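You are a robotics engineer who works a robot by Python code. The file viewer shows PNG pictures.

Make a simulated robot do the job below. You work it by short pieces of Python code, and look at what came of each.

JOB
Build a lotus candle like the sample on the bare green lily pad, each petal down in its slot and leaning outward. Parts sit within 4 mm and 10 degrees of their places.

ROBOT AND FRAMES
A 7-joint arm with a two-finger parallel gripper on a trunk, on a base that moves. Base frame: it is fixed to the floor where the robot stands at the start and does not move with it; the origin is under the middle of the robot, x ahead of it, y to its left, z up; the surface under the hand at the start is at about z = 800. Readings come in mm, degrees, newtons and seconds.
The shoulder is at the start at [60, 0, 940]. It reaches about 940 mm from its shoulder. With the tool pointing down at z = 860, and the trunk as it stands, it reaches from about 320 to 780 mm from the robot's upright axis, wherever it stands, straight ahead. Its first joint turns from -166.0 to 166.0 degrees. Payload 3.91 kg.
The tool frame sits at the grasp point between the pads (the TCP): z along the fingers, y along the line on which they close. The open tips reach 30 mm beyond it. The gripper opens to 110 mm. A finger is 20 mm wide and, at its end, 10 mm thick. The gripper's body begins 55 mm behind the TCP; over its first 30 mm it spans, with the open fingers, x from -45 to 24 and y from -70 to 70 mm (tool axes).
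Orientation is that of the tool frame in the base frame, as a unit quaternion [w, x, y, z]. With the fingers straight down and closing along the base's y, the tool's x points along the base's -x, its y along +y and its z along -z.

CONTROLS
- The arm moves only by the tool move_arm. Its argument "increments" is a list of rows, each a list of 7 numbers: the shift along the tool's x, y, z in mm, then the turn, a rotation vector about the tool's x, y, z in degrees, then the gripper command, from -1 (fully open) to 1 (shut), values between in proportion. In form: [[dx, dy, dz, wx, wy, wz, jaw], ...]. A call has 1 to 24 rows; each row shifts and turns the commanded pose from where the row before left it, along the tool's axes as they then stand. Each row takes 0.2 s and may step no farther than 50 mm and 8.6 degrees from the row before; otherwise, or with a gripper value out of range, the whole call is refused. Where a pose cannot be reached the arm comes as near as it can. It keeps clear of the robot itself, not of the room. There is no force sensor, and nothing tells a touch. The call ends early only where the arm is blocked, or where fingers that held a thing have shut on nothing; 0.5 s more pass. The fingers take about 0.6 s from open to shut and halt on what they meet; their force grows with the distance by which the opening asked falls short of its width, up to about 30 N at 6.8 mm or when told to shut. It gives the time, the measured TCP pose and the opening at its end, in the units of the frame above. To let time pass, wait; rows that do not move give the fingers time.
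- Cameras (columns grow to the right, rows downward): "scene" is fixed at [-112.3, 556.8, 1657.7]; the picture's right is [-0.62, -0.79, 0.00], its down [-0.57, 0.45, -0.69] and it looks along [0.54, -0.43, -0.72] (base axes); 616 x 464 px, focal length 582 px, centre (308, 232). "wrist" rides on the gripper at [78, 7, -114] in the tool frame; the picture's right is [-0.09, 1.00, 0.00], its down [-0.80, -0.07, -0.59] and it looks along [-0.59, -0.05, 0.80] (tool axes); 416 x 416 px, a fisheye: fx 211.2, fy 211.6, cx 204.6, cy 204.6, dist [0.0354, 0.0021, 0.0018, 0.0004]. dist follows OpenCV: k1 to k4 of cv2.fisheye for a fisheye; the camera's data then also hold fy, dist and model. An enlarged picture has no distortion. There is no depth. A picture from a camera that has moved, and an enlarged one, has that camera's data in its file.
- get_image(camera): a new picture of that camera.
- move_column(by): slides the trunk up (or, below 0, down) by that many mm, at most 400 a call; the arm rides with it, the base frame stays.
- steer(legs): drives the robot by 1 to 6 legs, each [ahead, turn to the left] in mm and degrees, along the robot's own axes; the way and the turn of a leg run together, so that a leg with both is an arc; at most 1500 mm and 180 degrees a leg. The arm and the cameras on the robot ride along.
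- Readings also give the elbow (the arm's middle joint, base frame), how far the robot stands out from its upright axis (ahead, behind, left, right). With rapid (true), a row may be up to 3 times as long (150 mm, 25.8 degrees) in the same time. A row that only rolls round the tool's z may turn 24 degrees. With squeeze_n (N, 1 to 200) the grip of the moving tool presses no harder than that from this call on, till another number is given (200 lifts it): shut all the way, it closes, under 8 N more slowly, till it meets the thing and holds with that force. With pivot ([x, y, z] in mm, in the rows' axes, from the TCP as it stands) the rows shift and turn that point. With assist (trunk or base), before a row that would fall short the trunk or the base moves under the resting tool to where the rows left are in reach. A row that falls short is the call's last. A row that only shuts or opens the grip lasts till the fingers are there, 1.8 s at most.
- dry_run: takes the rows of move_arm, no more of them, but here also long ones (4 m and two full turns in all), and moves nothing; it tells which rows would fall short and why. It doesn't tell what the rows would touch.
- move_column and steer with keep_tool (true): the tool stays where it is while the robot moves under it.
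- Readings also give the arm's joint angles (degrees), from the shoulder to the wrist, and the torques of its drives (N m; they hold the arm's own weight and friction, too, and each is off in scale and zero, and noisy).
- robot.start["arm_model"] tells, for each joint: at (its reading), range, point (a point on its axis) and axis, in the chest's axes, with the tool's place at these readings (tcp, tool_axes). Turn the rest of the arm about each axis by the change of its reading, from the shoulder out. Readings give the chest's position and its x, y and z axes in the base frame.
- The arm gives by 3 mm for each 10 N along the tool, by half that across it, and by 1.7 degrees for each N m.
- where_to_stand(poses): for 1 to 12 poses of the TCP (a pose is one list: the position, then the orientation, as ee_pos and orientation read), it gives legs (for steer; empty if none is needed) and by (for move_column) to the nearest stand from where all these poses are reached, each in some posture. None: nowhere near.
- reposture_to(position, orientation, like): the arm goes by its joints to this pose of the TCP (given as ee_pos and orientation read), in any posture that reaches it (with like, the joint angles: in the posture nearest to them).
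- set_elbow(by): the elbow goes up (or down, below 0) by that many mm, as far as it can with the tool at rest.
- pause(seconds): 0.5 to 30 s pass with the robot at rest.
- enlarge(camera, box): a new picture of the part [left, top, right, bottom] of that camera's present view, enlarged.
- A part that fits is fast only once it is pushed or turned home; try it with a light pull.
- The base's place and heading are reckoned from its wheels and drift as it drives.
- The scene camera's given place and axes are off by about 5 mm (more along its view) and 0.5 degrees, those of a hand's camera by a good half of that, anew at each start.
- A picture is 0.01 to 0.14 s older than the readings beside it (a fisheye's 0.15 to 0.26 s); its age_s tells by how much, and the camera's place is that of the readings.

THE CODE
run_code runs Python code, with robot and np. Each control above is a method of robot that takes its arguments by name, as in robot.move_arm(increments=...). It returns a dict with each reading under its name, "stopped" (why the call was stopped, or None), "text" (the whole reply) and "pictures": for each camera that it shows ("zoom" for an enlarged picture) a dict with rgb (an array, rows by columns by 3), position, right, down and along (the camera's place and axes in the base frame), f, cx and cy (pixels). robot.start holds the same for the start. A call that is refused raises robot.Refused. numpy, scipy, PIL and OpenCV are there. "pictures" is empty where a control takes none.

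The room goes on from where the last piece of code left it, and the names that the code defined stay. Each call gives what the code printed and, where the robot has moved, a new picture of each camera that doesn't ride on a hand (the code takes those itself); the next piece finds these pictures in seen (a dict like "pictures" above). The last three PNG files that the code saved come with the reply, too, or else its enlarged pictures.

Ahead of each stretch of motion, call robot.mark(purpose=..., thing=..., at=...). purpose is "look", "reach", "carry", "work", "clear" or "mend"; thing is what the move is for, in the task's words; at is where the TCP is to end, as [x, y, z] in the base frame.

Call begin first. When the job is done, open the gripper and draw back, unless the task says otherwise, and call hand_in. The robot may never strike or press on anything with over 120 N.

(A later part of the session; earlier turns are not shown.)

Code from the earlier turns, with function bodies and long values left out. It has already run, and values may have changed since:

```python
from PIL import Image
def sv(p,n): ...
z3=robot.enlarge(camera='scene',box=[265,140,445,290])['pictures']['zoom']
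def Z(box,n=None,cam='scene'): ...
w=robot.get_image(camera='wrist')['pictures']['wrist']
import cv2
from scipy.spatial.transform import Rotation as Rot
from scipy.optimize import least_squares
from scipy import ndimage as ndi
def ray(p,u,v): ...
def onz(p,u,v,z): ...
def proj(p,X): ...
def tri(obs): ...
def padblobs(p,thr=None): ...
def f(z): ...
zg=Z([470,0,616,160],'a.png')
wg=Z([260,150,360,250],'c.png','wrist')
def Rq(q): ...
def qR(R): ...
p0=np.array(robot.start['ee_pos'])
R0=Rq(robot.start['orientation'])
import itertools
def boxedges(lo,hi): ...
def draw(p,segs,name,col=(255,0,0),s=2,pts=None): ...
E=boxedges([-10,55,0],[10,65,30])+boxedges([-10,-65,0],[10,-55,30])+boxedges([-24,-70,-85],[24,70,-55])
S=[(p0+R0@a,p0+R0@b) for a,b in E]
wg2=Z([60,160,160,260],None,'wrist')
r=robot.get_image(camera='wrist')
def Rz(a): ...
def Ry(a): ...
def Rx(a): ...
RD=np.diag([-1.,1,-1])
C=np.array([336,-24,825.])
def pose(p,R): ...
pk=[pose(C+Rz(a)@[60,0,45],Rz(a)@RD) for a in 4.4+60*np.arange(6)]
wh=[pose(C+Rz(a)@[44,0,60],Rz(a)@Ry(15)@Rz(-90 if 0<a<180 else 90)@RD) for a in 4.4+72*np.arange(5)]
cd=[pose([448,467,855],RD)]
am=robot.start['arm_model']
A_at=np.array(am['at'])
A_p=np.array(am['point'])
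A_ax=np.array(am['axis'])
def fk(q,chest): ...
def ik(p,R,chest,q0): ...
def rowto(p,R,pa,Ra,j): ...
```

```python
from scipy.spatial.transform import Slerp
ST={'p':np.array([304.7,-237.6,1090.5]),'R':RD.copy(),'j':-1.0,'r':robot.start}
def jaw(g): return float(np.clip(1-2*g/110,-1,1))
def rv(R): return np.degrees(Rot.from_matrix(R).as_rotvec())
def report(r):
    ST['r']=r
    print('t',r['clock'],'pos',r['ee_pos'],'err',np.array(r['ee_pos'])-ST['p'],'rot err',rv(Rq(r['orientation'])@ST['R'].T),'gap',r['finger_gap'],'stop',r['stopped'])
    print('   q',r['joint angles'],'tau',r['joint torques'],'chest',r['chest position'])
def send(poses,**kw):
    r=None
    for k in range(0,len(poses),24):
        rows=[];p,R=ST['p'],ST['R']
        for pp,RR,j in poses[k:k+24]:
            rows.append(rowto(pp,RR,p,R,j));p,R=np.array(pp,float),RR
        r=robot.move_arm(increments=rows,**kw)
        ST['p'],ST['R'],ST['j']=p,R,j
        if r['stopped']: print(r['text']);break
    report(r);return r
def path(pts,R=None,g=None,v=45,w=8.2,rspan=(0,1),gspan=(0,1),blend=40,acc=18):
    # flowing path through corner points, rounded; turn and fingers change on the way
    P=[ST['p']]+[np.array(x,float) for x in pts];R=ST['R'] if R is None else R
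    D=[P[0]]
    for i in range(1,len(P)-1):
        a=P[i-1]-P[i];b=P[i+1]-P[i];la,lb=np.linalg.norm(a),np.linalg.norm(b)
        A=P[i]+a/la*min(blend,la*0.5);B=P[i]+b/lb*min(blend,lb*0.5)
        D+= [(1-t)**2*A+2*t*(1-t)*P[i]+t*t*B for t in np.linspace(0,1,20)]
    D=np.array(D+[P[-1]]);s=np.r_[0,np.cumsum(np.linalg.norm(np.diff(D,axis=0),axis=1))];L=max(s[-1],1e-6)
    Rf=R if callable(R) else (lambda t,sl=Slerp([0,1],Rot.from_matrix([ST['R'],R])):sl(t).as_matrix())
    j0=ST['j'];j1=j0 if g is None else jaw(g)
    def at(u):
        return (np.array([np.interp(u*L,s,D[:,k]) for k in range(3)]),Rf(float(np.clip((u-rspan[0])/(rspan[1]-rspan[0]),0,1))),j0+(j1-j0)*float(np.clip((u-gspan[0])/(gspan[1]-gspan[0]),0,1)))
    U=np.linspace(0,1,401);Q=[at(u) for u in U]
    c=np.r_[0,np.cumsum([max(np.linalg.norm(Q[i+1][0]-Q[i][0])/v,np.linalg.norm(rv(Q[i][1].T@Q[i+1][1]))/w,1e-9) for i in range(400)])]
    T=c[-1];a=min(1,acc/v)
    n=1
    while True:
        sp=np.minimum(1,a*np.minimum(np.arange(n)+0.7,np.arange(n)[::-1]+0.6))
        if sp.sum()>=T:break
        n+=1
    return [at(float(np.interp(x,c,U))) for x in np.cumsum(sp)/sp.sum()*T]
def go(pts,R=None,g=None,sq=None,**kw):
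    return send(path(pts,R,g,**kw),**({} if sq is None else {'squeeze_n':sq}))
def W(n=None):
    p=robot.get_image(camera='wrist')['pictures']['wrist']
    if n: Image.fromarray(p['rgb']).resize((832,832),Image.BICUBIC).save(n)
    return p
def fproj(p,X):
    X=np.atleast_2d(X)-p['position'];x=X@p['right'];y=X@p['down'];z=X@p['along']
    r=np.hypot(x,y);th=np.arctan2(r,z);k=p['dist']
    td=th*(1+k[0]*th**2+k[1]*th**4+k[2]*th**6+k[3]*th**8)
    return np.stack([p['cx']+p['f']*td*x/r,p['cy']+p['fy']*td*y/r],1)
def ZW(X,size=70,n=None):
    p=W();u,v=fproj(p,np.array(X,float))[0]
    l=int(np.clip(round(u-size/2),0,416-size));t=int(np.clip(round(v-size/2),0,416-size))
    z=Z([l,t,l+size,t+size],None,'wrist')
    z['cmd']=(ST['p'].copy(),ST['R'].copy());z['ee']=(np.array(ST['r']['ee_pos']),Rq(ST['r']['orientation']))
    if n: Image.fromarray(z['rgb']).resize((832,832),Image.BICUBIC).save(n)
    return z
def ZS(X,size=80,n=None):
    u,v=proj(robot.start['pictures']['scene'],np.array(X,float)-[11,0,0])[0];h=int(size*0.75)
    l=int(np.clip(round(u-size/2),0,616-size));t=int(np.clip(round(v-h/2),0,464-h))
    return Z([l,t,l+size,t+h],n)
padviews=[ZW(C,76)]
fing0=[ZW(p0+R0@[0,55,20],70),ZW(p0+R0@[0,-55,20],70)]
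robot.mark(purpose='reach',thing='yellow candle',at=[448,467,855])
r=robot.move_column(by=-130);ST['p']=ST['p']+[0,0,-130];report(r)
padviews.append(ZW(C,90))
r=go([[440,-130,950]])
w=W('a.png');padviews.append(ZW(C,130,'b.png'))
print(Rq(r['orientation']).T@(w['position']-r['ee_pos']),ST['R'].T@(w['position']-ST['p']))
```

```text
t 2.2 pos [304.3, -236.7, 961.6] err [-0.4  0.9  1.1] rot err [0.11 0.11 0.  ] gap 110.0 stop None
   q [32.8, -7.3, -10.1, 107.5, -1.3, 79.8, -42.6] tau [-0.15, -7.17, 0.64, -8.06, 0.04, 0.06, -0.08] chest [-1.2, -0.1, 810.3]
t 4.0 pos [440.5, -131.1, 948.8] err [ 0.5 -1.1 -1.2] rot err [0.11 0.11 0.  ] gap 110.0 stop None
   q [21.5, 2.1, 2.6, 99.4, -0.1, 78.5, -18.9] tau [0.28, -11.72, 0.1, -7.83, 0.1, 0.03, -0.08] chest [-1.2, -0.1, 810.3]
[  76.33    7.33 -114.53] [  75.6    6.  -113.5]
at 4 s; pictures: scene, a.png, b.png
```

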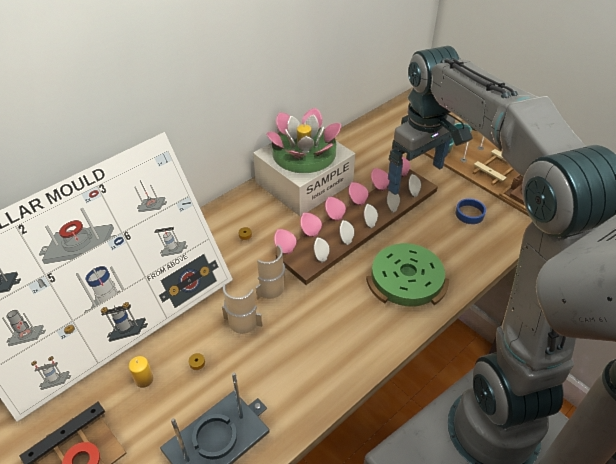

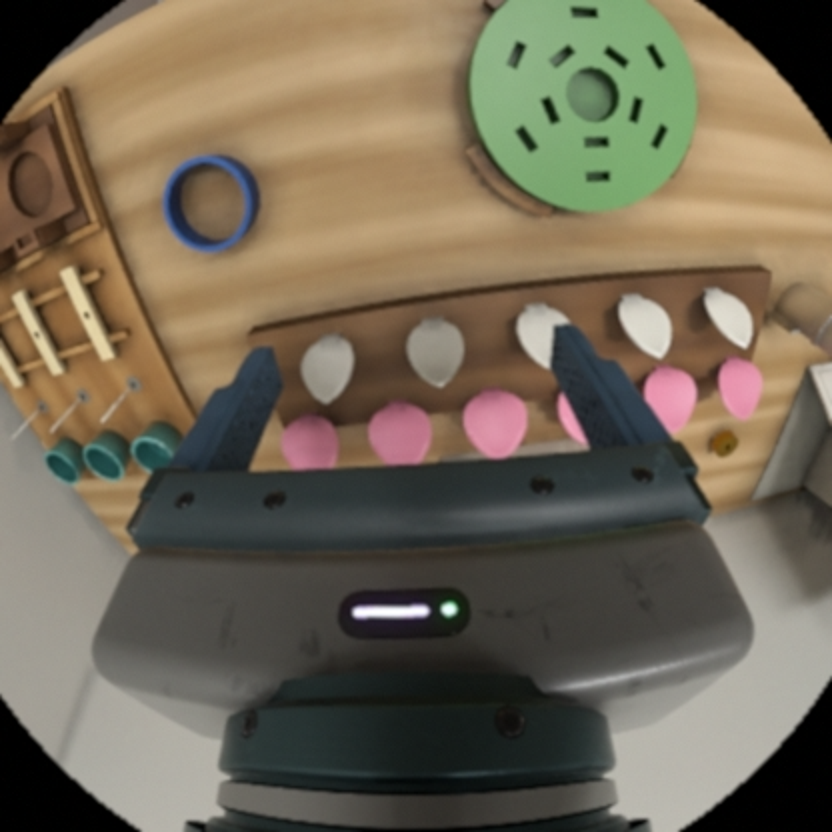

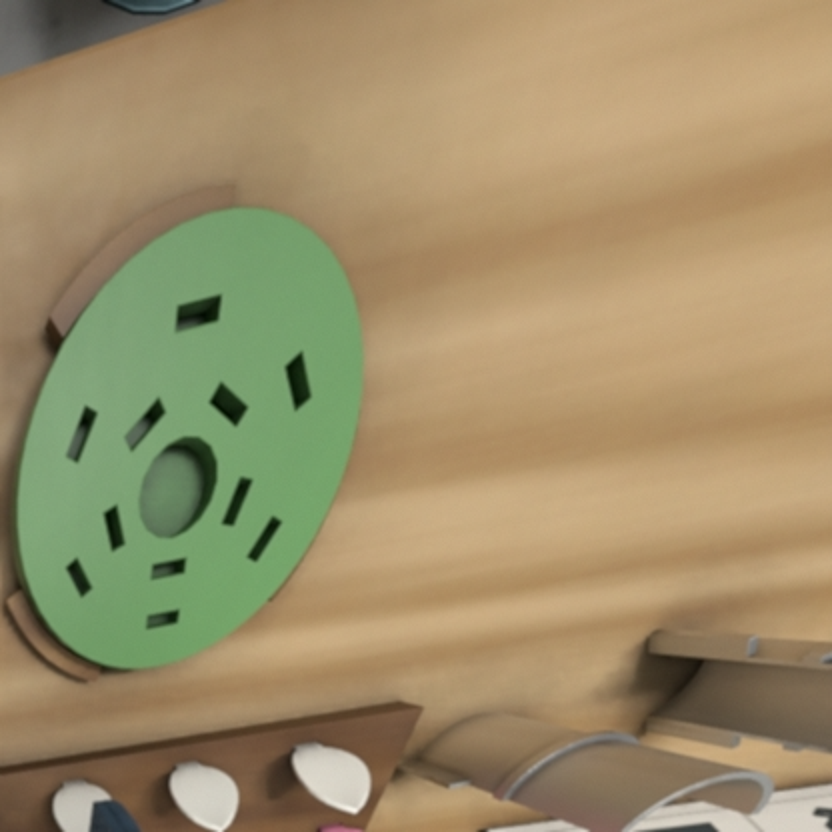

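```python
WT=np.array([onz(z3,*uv,817)+[14,0,0] for uv in [(211,374),(289,320),(363,268),(431,219),(497,173)]])
PT=np.array([onz(z3,*uv,817)+[14,0,0] for uv in [(107,349),(186,295),(261,246),(331,198),(399,152),(462,108)]])
print(WT,PT)
views=[]
def snap():
    v={'full':W(),'cmd':(ST['p'].copy(),ST['R'].copy()),'ee':(np.array(ST['r']['ee_pos']),Rq(ST['r']['orientation'])),'q':ST['r']['joint angles']}
    views.append(v);return v
def racksnap(v):
    v['W']=[ZW(x+[7,0,22],60) for x in WT];v['P']=[ZW(x+[15,0,20],60) for x in PT]
def mont(L,n,cols=3,s=1):
    ims=[(x['rgb'] if isinstance(x,dict) else x) for x in L]
    while len(ims)%cols: ims.append(np.zeros_like(ims[0]))
    im=np.vstack([np.hstack(ims[i:i+cols]) for i in range(0,len(ims),cols)])
    Image.fromarray(cv2.resize(im,None,fx=s,fy=s,interpolation=cv2.INTER_CUBIC)).save(n)
A0=4.4
def slots(C,A0):
    return [(C+Rz(A0+60*k)@[46.73,0,0],A0+60*k) for k in range(6)]+[(C+Rz(A0+72*k)@[26.86,0,0],A0+72*k) for k in range(5)]
def padsnap(v):
    v['S']=[]
    for c,a in slots(C,A0):
        try: v['S'].append(ZW(c,50))
        except robot.Refused as e: v['S'].append(None)
v=snap();racksnap(v);padsnap(v);mont(v['W'][2:]+v['P'][3:],'a.png');mont([s for s in v['S'] if s],'b.png',4,0.6)
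r=go([[440,60,950]])
v=snap();racksnap(v);padsnap(v);mont(v['W'][:3]+v['P'][:3],'c.png')
w=v['full'];print(Rq(r['orientation']).T@(w['position']-r['ee_pos']),ST['R'].T@(w['position']-ST['p']))
```

```text
[[ 458.1    82.02  817.  ]
 [ 462.7    14.28  817.  ]
 [ 467.84  -54.12  817.  ]
 [ 473.66 -121.25  817.  ]
 [ 478.51 -188.84  817.  ]] [[ 514.39  120.17  817.  ]
 [ 520.27   52.11  817.  ]
 [ 524.55  -14.84  817.  ]
 [ 530.43  -82.13  817.  ]
 [ 535.97 -150.61  817.  ]
 [ 542.45 -218.43  817.  ]]
t 6.0 pos [439.1, 60.8, 950.1] err [-0.9  0.8  0.1] rot err [0.11 0.11 0.  ] gap 110.0 stop None
   q [7.1, -0.6, 15.9, 102.6, 0.2, 78.0, 8.8] tau [0.25, -9.5, -0.11, -8.58, 0.13, 0.16, -0.07] chest [-1.1, -0.1, 810.3]
[  76.73    5.33 -112.94] [  77.4    5.9 -113.2]
at 6 s; pictures: scene, a.png, b.png, c.png
```

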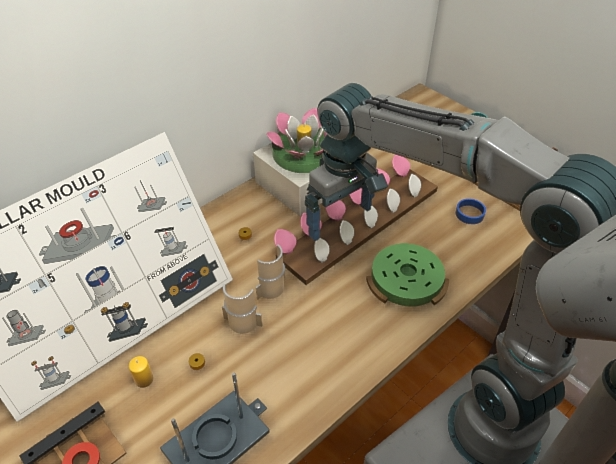

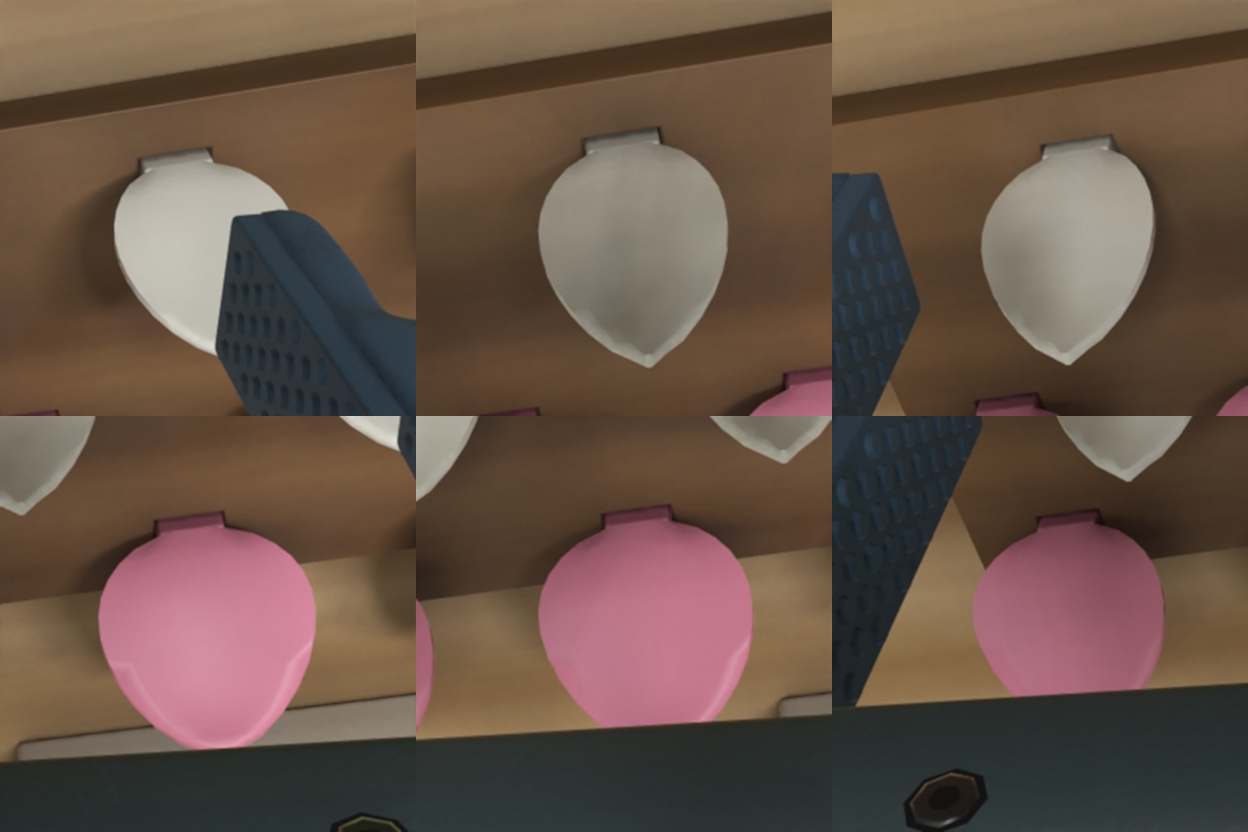

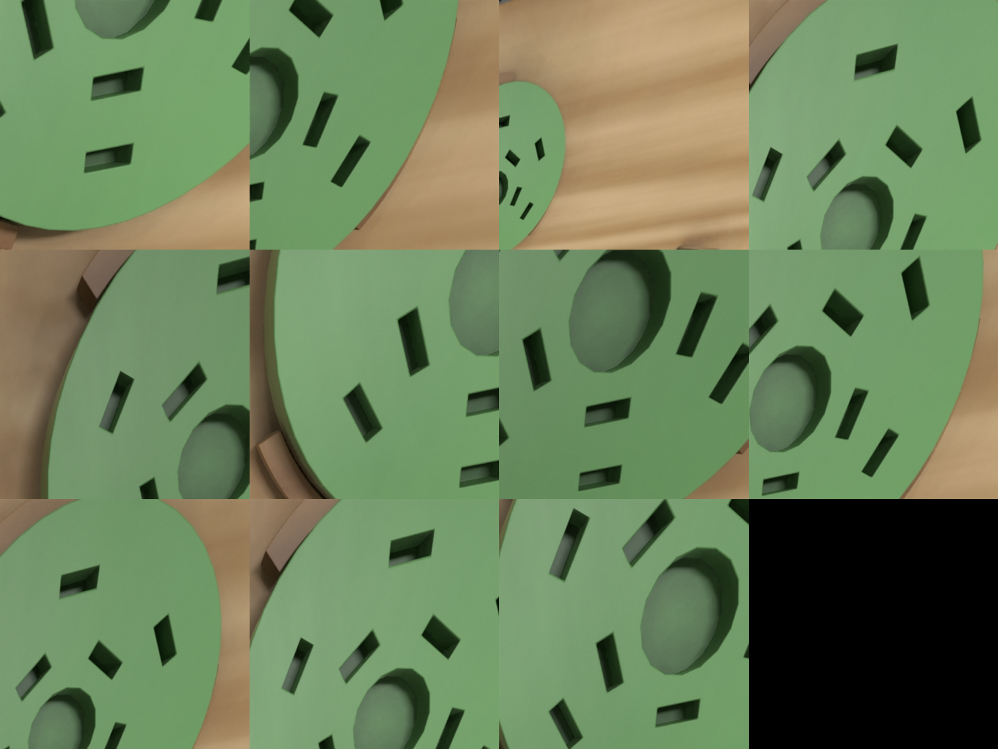

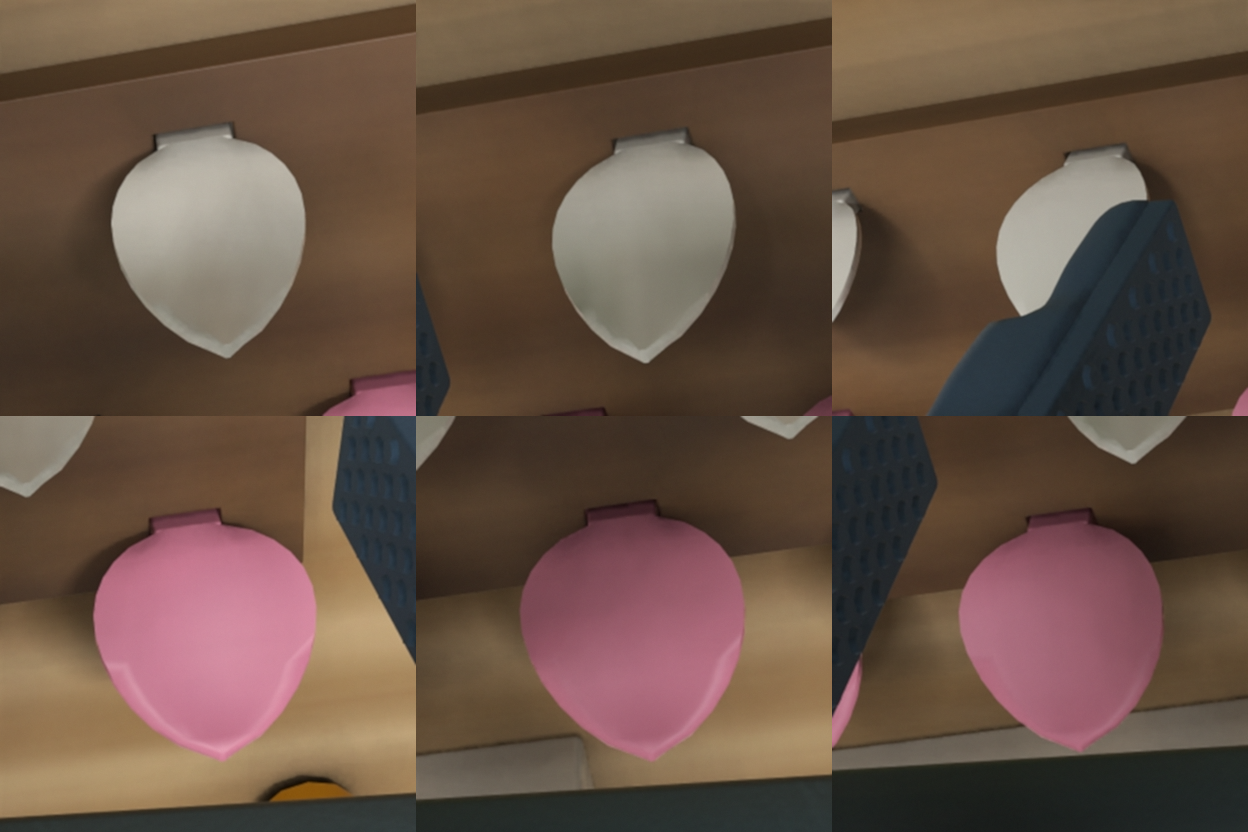

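```python
def camR(p):
    U,_,Vt=np.linalg.svd(np.stack([p['right'],p['down'],p['along']],1));return U@Vt
def withpose(p,t,R):
    q=dict(p);q['position']=t;q['right'],q['down'],q['along']=R[:,0],R[:,1],R[:,2];return q
PM=np.array([46.73,26.86,5.7,14.8,15.4,67.2])
def padmodel(PM=None):
    PM=globals()['PM'] if PM is None else PM
    X=[];N=[]
    for r_,a in [(PM[0],60*k) for k in range(6)]+[(PM[1],72*k) for k in range(5)]:
        R=RZC[a]
        for s in(-1,1):
            for t in np.linspace(-5.5,5.5,6): X.append(R@[r_+s*PM[2]/2,t,0]);N.append(R@[s,0,0])
            for t in (-1.3,0,1.3): X.append(R@[r_+t,s*PM[3]/2,0]);N.append(R@[0,s,0])
    return np.array(X),np.array(N)
RZC={a:Rz(a) for a in range(0,360,12)}
def edges(p,X,N,T,rng_mm,chan,ok=None,minstep=12):
    # strongest rise of chan along +N near each model point
    u=proj(p,X);ut=proj(p,X+T*0.1)-u;un=proj(p,X+N*0.1)-u
    n=np.stack([-ut[:,1],ut[:,0]],1);n/=np.linalg.norm(n,axis=1)[:,None]
    sc=(n*un).sum(1)*10;n*=np.sign(sc)[:,None];sc=np.abs(sc)
    H,Wd=chan.shape;out=[]
    front=(X-p['position'])@p['along']>10
    for i in np.nonzero(front)[0]:
        R_=max(3.0,rng_mm*sc[i])
        if R_>60 or not(R_+4<u[i,0]<Wd-R_-4 and R_+4<u[i,1]<H-R_-4):continue
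        s=np.arange(-R_-3,R_+3.01,0.25);pts=u[i]+s[:,None]*n[i]
        g=ndi.gaussian_filter1d(ndi.map_coordinates(chan,[pts[:,1],pts[:,0]],order=1),3,order=1)*4
        k=np.argmax(g[12:-12])+12
        if k<=12 or k>=len(s)-13 or g[k]*3<minstep:continue
        d=0.5*(g[k-1]-g[k+1])/(g[k-1]-2*g[k]+g[k+1]);m=u[i]+(s[k]+d*0.25)*n[i]
        if ok is not None and not ok(p,m,n[i]):continue
        out.append((i,m[0],m[1],n[i,0],n[i,1],sc[i]))
    return np.array(out).reshape(-1,6)
def px(p,m):
    H,Wd=p['rgb'].shape[:2];return p['rgb'][int(np.clip(round(m[1]),0,H-1)),int(np.clip(round(m[0]),0,Wd-1))].astype(float)
def okgreen(p,m,n):
    a=px(p,m+3*n);b=px(p,m-3*n)
    return a[1]>1.15*a[0] and a[1]>1.15*a[2] and b[1]<0.8*a[1] and b[1]>=b[2] and b[1]>=b[0]
def pert(t,R,x): return t+x[:3],R@Rot.from_rotvec(np.radians(x[3:6])).as_matrix()
def eres(M,X,t,R):
    o=[]
    for p,E in M:
        u=proj(withpose(p,t,R),X[E[:,0].astype(int)]);o.append(((u-E[:,1:3])*E[:,3:5]).sum(1)/E[:,5])
    return np.concatenate(o)
def padpnp(zs,t,R,coarse=5):
    # t,R camera pose in pad frame
    X,N=padmodel();T=np.cross(N,[0,0,1.])
    zs=[z for z in zs if z is not None];G=[z['rgb'][...,1].astype(float) for z in zs]
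    if coarse:
        best=None;Gs=[ndi.gaussian_filter(g,1.5) for g in G]
        for dx in np.arange(-coarse,coarse+.1,1):
            for dy in np.arange(-coarse,coarse+.1,1):
                s=0
                for z,g in zip(zs,Gs):
                    q=withpose(z,t+[dx,dy,0],R);a=proj(q,X+N);b=proj(q,X-N)
                    s+=np.nansum(ndi.map_coordinates(g,[a[:,1],a[:,0]],order=1,cval=np.nan)-ndi.map_coordinates(g,[b[:,1],b[:,0]],order=1,cval=np.nan))
                if best is None or s>best[0]:best=(s,dx,dy)
        t=t+[best[1],best[2],0]
    for rng in(1.8,1.0,0.5):
        M=[(z,edges(withpose(z,t,R),X,N,T,rng,g,okgreen)) for z,g in zip(zs,G)];M=[m for m in M if len(m[1])]
        r=least_squares(lambda x:eres(M,X,*pert(t,R,x)),np.zeros(6),loss='cauchy',f_scale=rng*0.2);t,R=pert(t,R,r.x)
    return t,R,M,r
views=[{'S':[z],'full':z,'cmd':z['cmd'],'ee':z['ee']} for z in padviews[:2]]+views
for v in views:
    p=v['full'];t=Rz(-A0)@(p['position']-C);R=Rz(-A0)@camR(p)
    t,R,M,r=padpnp(v['S'],t,R);v['M']=M;v['pnp']=(t,R)
    tb=Rz(A0)@t+C;Rb=Rz(A0)@R
    print(len(r.fun),'mad',np.median(np.abs(r.fun)).round(3),'cam-cmd',tb-v['cmd'][0],'cam-ee',tb-v['ee'][0],'cam-given',tb-p['position'],'rot',rv(Rb@camR(p).T),'given rot in tool',rv(v['cmd'][1].T@camR(p)))
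```

```text
198 mad 0.044 cam-cmd [-81.     8.51 115.56] cam-ee [-80.8    8.41 115.76] cam-given [-3.4   1.11  3.06] rot [-0.22  0.22 -0.22] given rot in tool [-27.63 -30.15  91.6 ]
198 mad 0.055 cam-cmd [-81.51   8.02 117.25] cam-ee [-81.11   7.12 116.15] cam-given [-5.31  1.62  3.15] rot [-0.12  0.19 -0.32] given rot in tool [-27.67 -30.18  91.53]
861 mad 0.108 cam-cmd [-80.49   4.71 115.57] cam-ee [-80.99   5.81 116.77] cam-given [-4.89 -1.29  2.07] rot [ 0.01  0.3  -0.33] given rot in tool [-27.52 -30.08  91.52]
778 mad 0.088 cam-cmd [-81.99   6.5  115.68] cam-ee [-81.09   5.7  115.58] cam-given [-4.59  0.6   2.48] rot [-0.28 -0.12 -0.22] given rot in tool [-27.53 -30.09  91.51]
at 6 s; pictures: none, as the robot has not moved
```

```python
def res(x):
    pm=np.array([47,x[0],x[1],x[2],0,0]);X,N=padmodel(pm);o=[]
    for i,v in enumerate(views):
        M=[(dict(z,cx=z['cx']+x[3],cy=z['cy']+x[4]),E) for z,E in v['M']]
        o.append(eres(M,X,*pert(*v['pnp'],x[5+6*i:11+6*i])))
    return np.concatenate(o)
r=least_squares(res,np.r_[27,5.7,14.8,0,0,np.zeros(6*len(views))],loss='cauchy',f_scale=0.1)
print(r.x[:5],np.median(np.abs(r.fun)))
PM[:4]=[47,*r.x[:3]]
for v in views:
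    t,R,M,r=padpnp(v['S'],*v['pnp'],coarse=0);v['M']=M;v['pnp']=(t,R);p=v['full']
    tb=Rz(A0)@t+C;Rb=Rz(A0)@R
    print(len(r.fun),'mad',np.median(np.abs(r.fun)).round(3),'cam-cmd',tb-v['cmd'][0],'cam-ee',tb-v['ee'][0],'cam-given',tb-p['position'],'rot',rv(Rb@camR(p).T))
    print([round(float(np.median(np.abs(eres([m],padmodel()[0],t,R)))),3) for m in M])
mont(fing0,'a.png',2,1.5)
```

```text
[26.99  5.91 15.09 -0.05 -0.13] 0.044832539519876806
198 mad 0.08 cam-cmd [-82.69   6.54 117.15] cam-ee [-82.49   6.44 117.35] cam-given [-5.09 -0.86  4.65] rot [-0.09  0.1  -0.29]
[0.08]
198 mad 0.099 cam-cmd [-83.01   6.43 118.26] cam-ee [-82.61   5.53 117.16] cam-given [-6.81  0.03  4.16] rot [-0.01  0.09 -0.43]
[0.099]
861 mad 0.041 cam-cmd [-80.68   5.09 117.87] cam-ee [-81.18   6.19 119.07] cam-given [-5.08 -0.91  4.37] rot [-0.25  0.22 -0.33]
[0.027, 0.041, 0.083, 0.046, 0.053, 0.044, 0.024, 0.035, 0.04, 0.049, 0.042]
778 mad 0.039 cam-cmd [-81.15   6.82 117.24] cam-ee [-80.25   6.02 117.14] cam-given [-3.75  0.92  4.04] rot [-0.23  0.01 -0.27]
[0.048, 0.034, 0.043, 0.047, 0.03, 0.028, 0.053, 0.04, 0.031, 0.034, 0.037]
at 6 s; pictures: a.png
```

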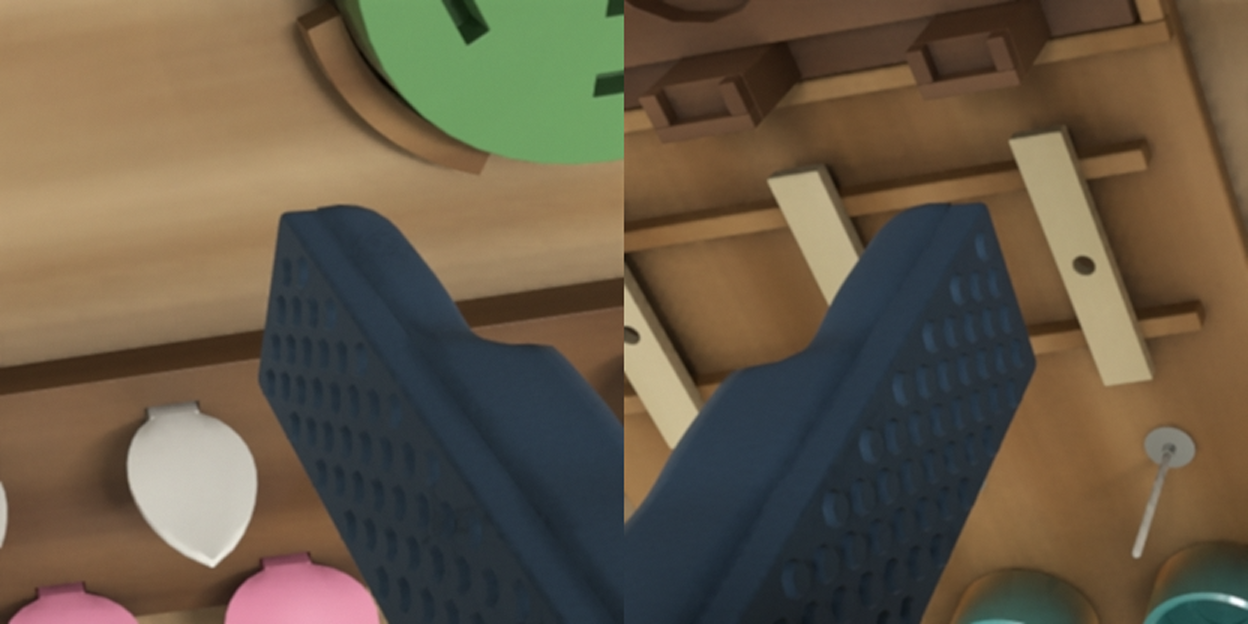

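```python
PM[:4]=[47,27,5.92,15.05]
Rtc0=Rot.from_matrix([v['cmd'][1].T@camR(v['full']) for v in views]).mean().as_matrix()
ttc0=np.mean([v['cmd'][1].T@(v['full']['position']-v['cmd'][0]) for v in views],0)
Rtc=Rot.from_matrix([v['cmd'][1].T@Rz(A0)@v['pnp'][1] for v in views]).mean().as_matrix()
fo=[(fing0[0],(281,213),(10,55,30)),(fing0[0],(259,378),(-10,55,30)),(fing0[1],(987-624,204),(10,-55,30)),(fing0[1],(1036-624,362),(-10,-55,30))]
def fres(x):
    return np.concatenate([proj(withpose(p,x[:3],Rtc),np.array(X,float))[0]-((np.array(uv)+0.5)/1.5-0.5) for p,uv,X in fo])
r=least_squares(fres,ttc0);print(ttc0,r.x,r.fun);ttc=r.x
for v in views: print('pad',v['cmd'][0]+v['cmd'][1]@ttc-Rz(A0)@v['pnp'][0])
r=go([[440,380,950],[447,466,915]],g=60)
w=W('a.png');zc1=ZW([447,467,830],70,'b.png');ZS([447,467,860],160,'c.png')
```

```text
[  76.7     6.43 -113.32] [  79.82    6.28 -114.2 ] [-0.68 -6.16 -1.03  2.7  -1.16 -1.55  3.04  5.67]
pad [338.87 -24.26 822.04]
pad [339.18 -24.15 820.94]
pad [336.85 -22.81 821.32]
pad [337.32 -24.54 821.96]
t 9.0 pos [446.2, 466.5, 914.8] err [-0.8  0.5 -0.2] rot err [-0.23  0.   -0.34] gap 60.9 stop None
   q [-35.5, 38.6, 30.6, 55.8, -18.6, 89.8, 60.7] tau [-0.64, -22.67, 2.54, -7.74, -0.03, 0.16, -0.1] chest [0.0, -0.3, 810.1]
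at 9 s; pictures: scene, a.png, b.png, c.png
```

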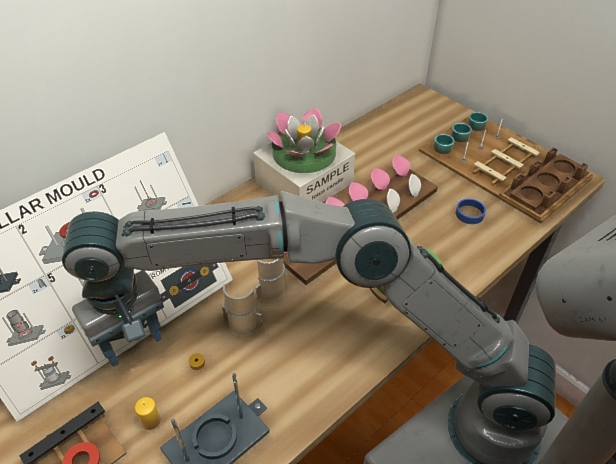

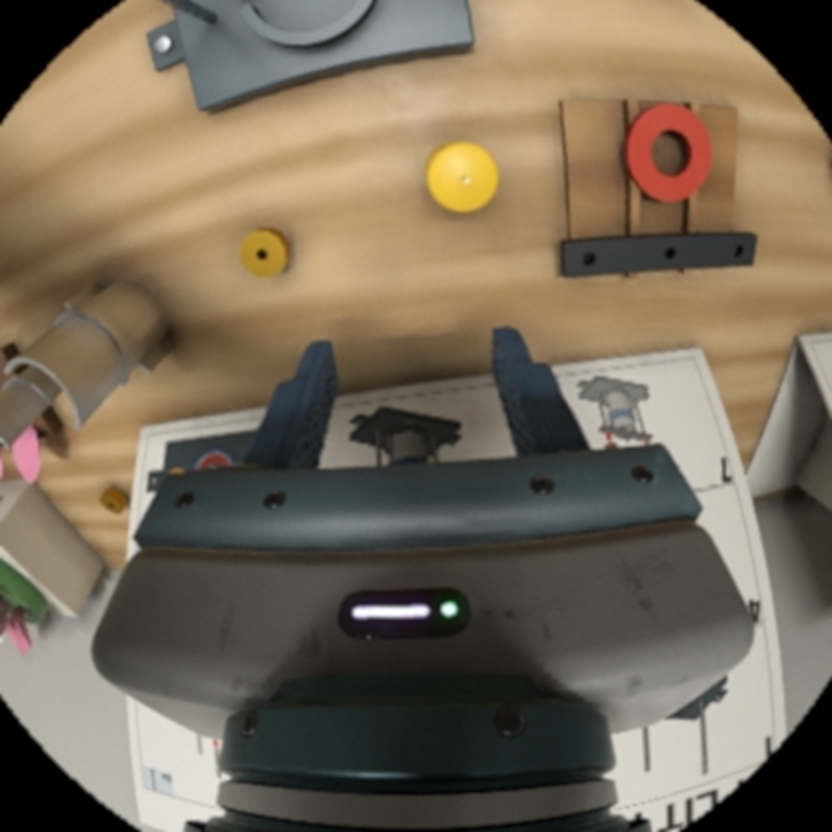

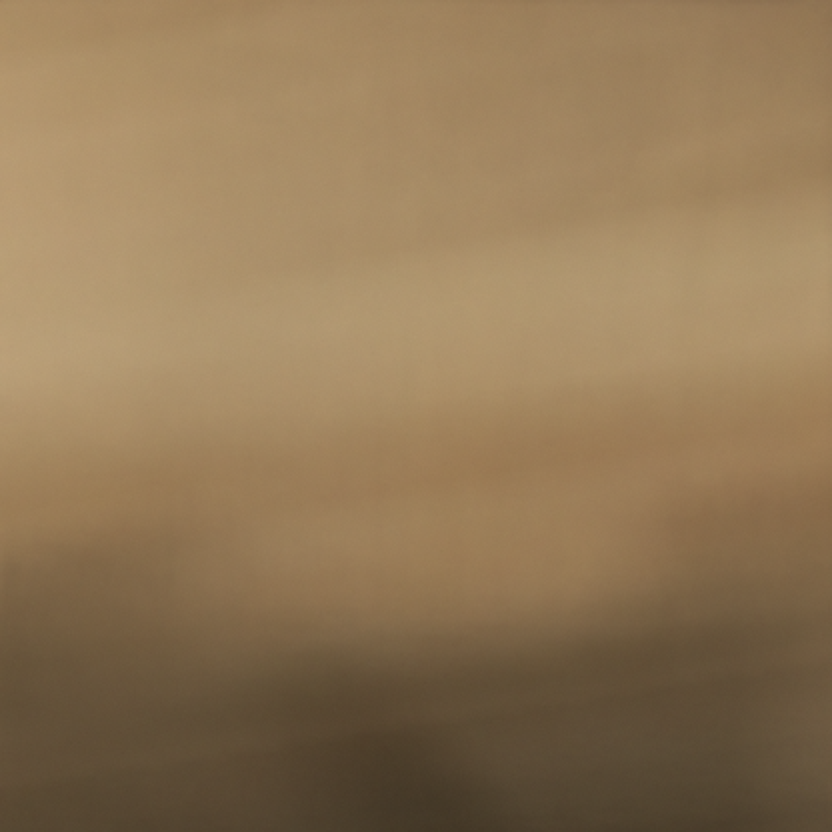

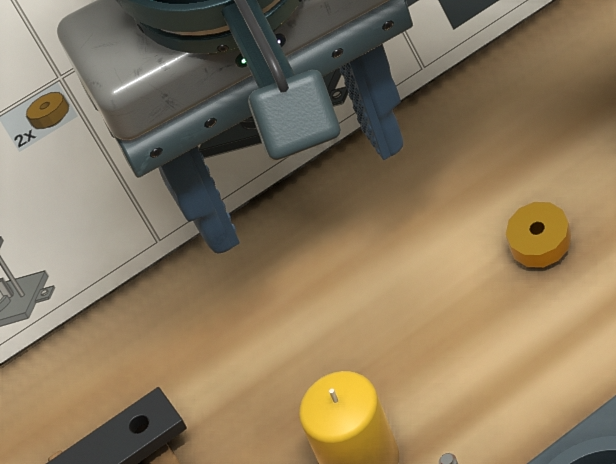

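```python
def toolest(v=None):
    # blend of commanded pose, reading and the camera's reading
    if v is None: v={'full':W(),'cmd':(ST['p'],ST['R']),'ee':(np.array(ST['r']['ee_pos']),Rq(ST['r']['orientation']))}
    Rc=camR(v['full'])@Rtc0.T
    R=Rot.from_matrix([v['ee'][1],Rc]).mean().as_matrix()
    p=(v['cmd'][0]+v['ee'][0]+v['full']['position']-R@ttc0)/3
    return p,R
def cal(z,tp=None):
    p,R=tp or toolest(dict(z,full=z));return withpose(z,p+R@ttc,R@Rtc)
zc1=ZW([380,480,850],70,'a.png');zc2=ZS([380,480,825],100,'b.png')
def yel(z):
    im=z['rgb'].astype(float);m=(im[...,2]<0.45*im[...,0])&(im[...,0]>150)
    l,n=ndi.label(m);s=ndi.sum(m,l,range(1,n+1));return ndi.binary_fill_holes(l==(np.argmax(s)+1))
cs,_=cv2.findContours(yel(zc1).astype(np.uint8),cv2.RETR_EXTERNAL,cv2.CHAIN_APPROX_NONE)
q=cal(zc1);P=np.array([onz(q,u,v,846) for u,v in cs[0][:,0]])
r=least_squares(lambda c:np.hypot(P[:,0]-c[0],P[:,1]-c[1])-c[2],[380,480,15],loss='soft_l1');print(r.x,np.std(r.fun));CAN=r.x
sc=robot.get_image(camera='scene')['pictures']['scene'];sv(sc,'c.png')
fing1=[ZW(ST['p']+RD@[0,30,20],70),ZW(ST['p']+RD@[0,-30,20],70)]
```

```text
[384.79 492.09  15.03] 0.44106716825988945
at 9 s; pictures: a.png, b.png, c.png
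```

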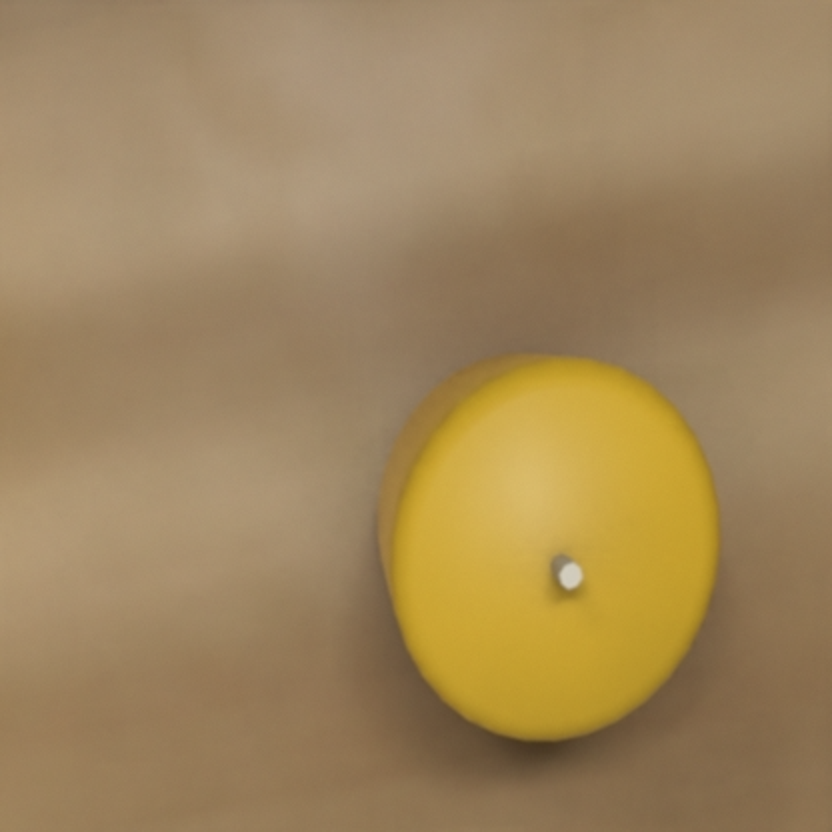

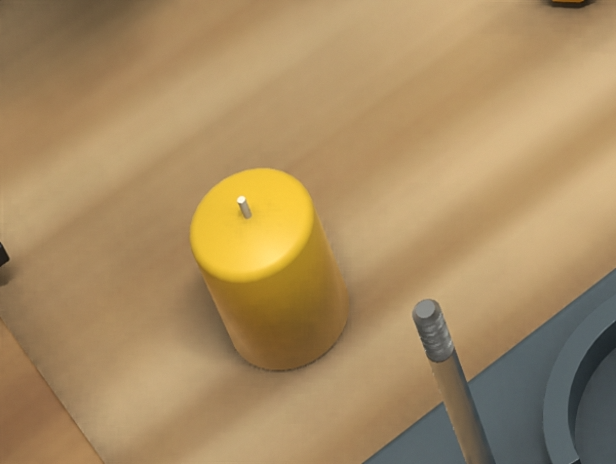

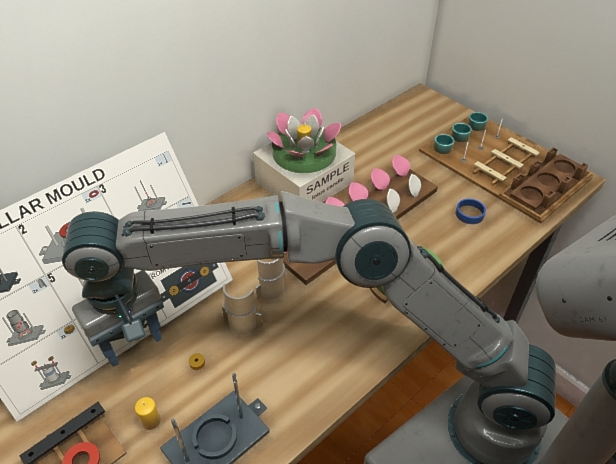

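```python
robot.mark(purpose='reach',thing='yellow candle',at=[385,492,857])
r=go([[392,489,912],[385,492,893]],R=Rz(30)@RD,g=52,blend=20)
w=W('a.png');zc3=ZW([385,492,830],80)
def circ(c,r_,n=48):
    a=np.linspace(0,2*np.pi,n+1);P=np.array(c)+r_*np.stack([np.cos(a),np.sin(a),0*a],1);return list(zip(P[:-1],P[1:]))
draw(cal(zc3),circ([*CAN[:2],800],15)+circ([*CAN[:2],848],15),'b.png');ZS([385,492,870],160,'c.png')
```

```text
t 10.7 pos [383.8, 492.6, 892.8] err [-1.2  0.6 -0.2] rot err [-0.14  0.08 -0.09] gap 54.1 stop None
   q [-36.6, 36.7, 36.7, 65.1, -21.0, 84.5, 39.7] tau [-0.45, -21.09, 3.73, -7.79, 0.06, 0.14, -0.06] chest [0.0, -0.3, 810.1]
at 11 s; pictures: scene, a.png, b.png, c.png
```

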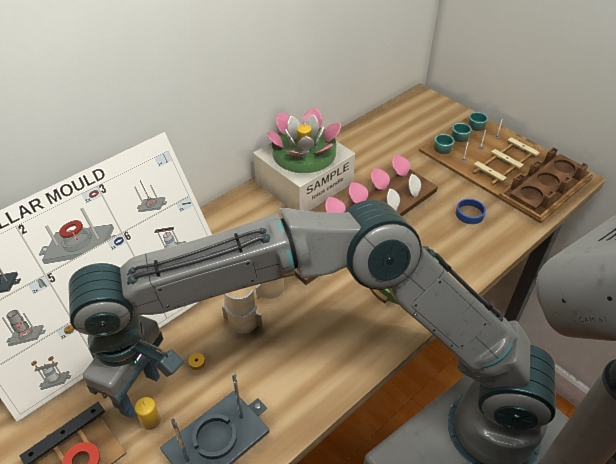

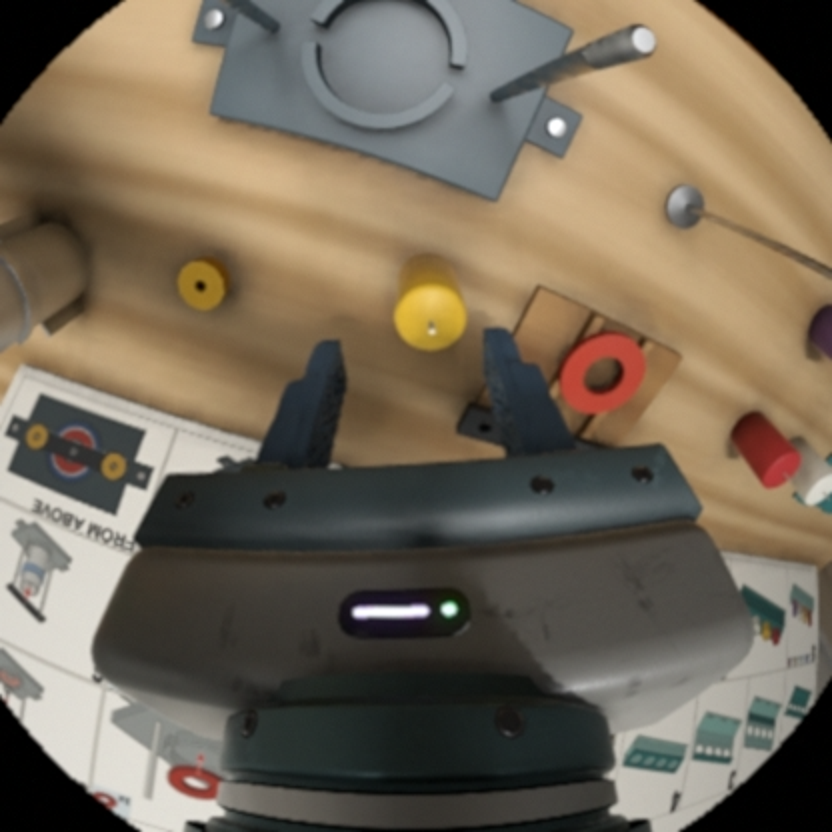

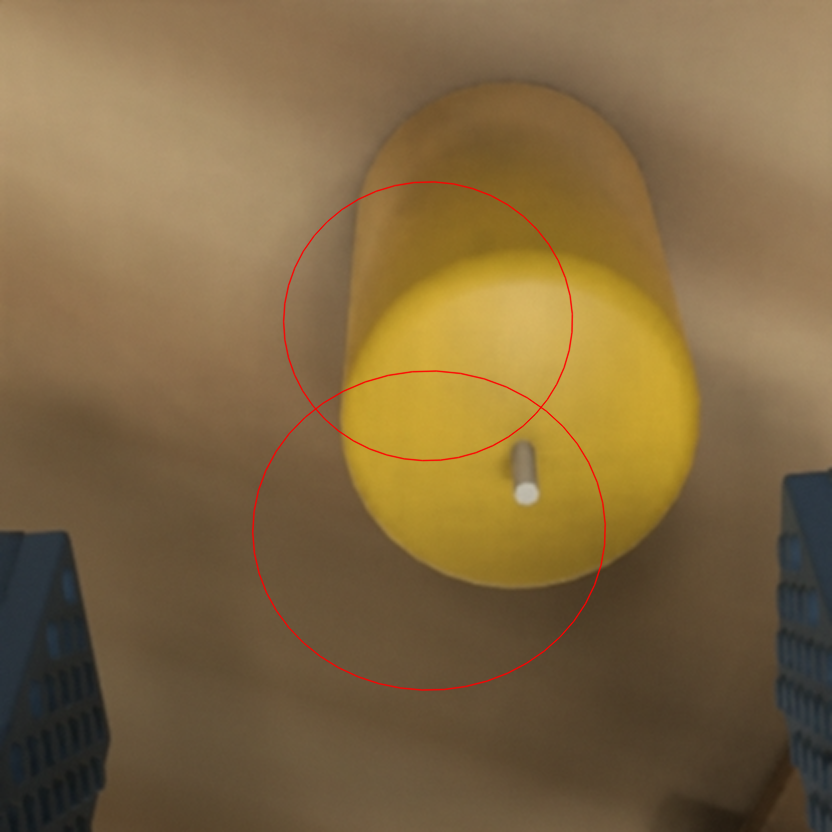

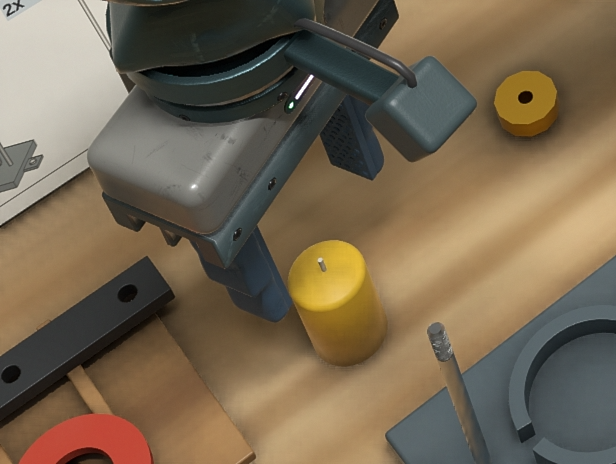

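```python
zc4=ZS([380,480,825],100);mont([zc2,zc4],'a.png',2)
print('scene candle top',onz(zc2,248,217,850))
zz=ZS([385,492,870],160)
E=boxedges([-10,27,0],[10,37,30])+boxedges([-10,-37,0],[10,-27,30])
draw(zz,[(ST['p']+ST['R']@a-[11,0,0],ST['p']+ST['R']@b-[11,0,0]) for a,b in E],'b.png')
print(ST['r']['text'])
zc5=ZW([385,492,830],80,'c.png')
for z in(zc1,zc3,zc5): print({k:v for k,v in z.items() if k not in('rgb',)},cal(z)['position'],cal(z)['along'])
print(onz(zc1,281,283,850),onz(cal(zc1),281,283,850),onz(zc3,261,225,850),onz(cal(zc3),261,225,850))
```

```text
scene candle top [366.64 492.59 850.  ]
clock: 10.7
ee_pos: [383.8, 492.6, 892.8]
orientation: [-0.001, -0.258, 0.966, -0.001]
finger_gap: 54.1
joint angles: [-36.6, 36.7, 36.7, 65.1, -21.0, 84.5, 39.7]
joint torques: [-0.45, -21.09, 3.73, -7.79, 0.06, 0.14, -0.06]
elbow: [248.1, 167.8, 1097.2]
joints allow a turn about the tool's z of: [150.0, -230.0]
trunk travel left (down, up): [-255.0, 355.0]
robot x, y, heading: [-1.9, -0.8, -0.2]
stands out: [434.0, 250.0, 554.0, 258.0]
chest position: [0.0, -0.3, 810.1]
chest axes: [[1.0, 0.0, 0.0], [0.0, 1.0, -0.0002], [0.0, 0.0002, 1.0]]
{'position': array([ 369.4,  473.4, 1029.3]), 'right': array([ 0.09,  1.  , -0.01]), 'down': array([ 0.8 , -0.07,  0.6 ]), 'along': array([ 0.59, -0.06, -0.8 ]), 'f': 866.4, 'cx': 154.6, 'cy': 803.9, 'age_s': 0.167, 'cmd': (array([447., 466., 915.]), array([[-1.,  0.,  0.],
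       [ 0.,  1.,  0.],
       [ 0.,  0., -1.]])), 'ee': (array([446.2, 466.5, 914.8]), array([[-1.  ,  0.01, -0.  ],
       [ 0.01,  1.  , -0.  ],
       [-0.  , -0.  , -1.  ]]))} [ 366.6   473.45 1029.41] [ 0.59 -0.07 -0.8 ]
{'position': array([ 313.3,  459.1, 1005.9]), 'right': array([-0.42,  0.91, -0.  ]), 'down': array([0.73, 0.34, 0.59]), 'along': array([ 0.54,  0.25, -0.81]), 'f': 1033.1, 'cx': 205.7, 'cy': 438.6, 'age_s': 0.159, 'cmd': (array([385., 492., 893.]), array([[-0.87, -0.5 ,  0.  ],
       [-0.5 ,  0.87,  0.  ],
       [-0.  ,  0.  , -1.  ]])), 'ee': (array([383.8, 492.6, 892.8]), array([[-0.87, -0.5 , -0.  ],
       [-0.5 ,  0.87, -0.  ],
       [ 0.  , -0.  , -1.  ]]))} [ 311.74  457.93 1007.13] [ 0.54  0.24 -0.81]
{'position': array([ 313.3,  459.1, 1005.9]), 'right': array([-0.42,  0.91, -0.  ]), 'down': array([0.73, 0.34, 0.59]), 'along': array([ 0.54,  0.25, -0.81]), 'f': 1033.1, 'cx': 205.7, 'cy': 438.6, 'age_s': 0.159, 'cmd': (array([385., 492., 893.]), array([[-0.87, -0.5 ,  0.  ],
       [-0.5 ,  0.87,  0.  ],
       [-0.  ,  0.  , -1.  ]])), 'ee': (array([383.8, 492.6, 892.8]), array([[-0.87, -0.5 , -0.  ],
       [-0.5 ,  0.87, -0.  ],
       [ 0.  , -0.  , -1.  ]]))} [ 311.74  457.93 1007.13] [ 0.54  0.24 -0.81]
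[388.66 493.25 850.  ] [385.55 492.89 850.  ] [374.37 497.08 850.  ] [373.46 495.32 850.  ]
at 11 s; pictures: a.png, b.png, c.png
```

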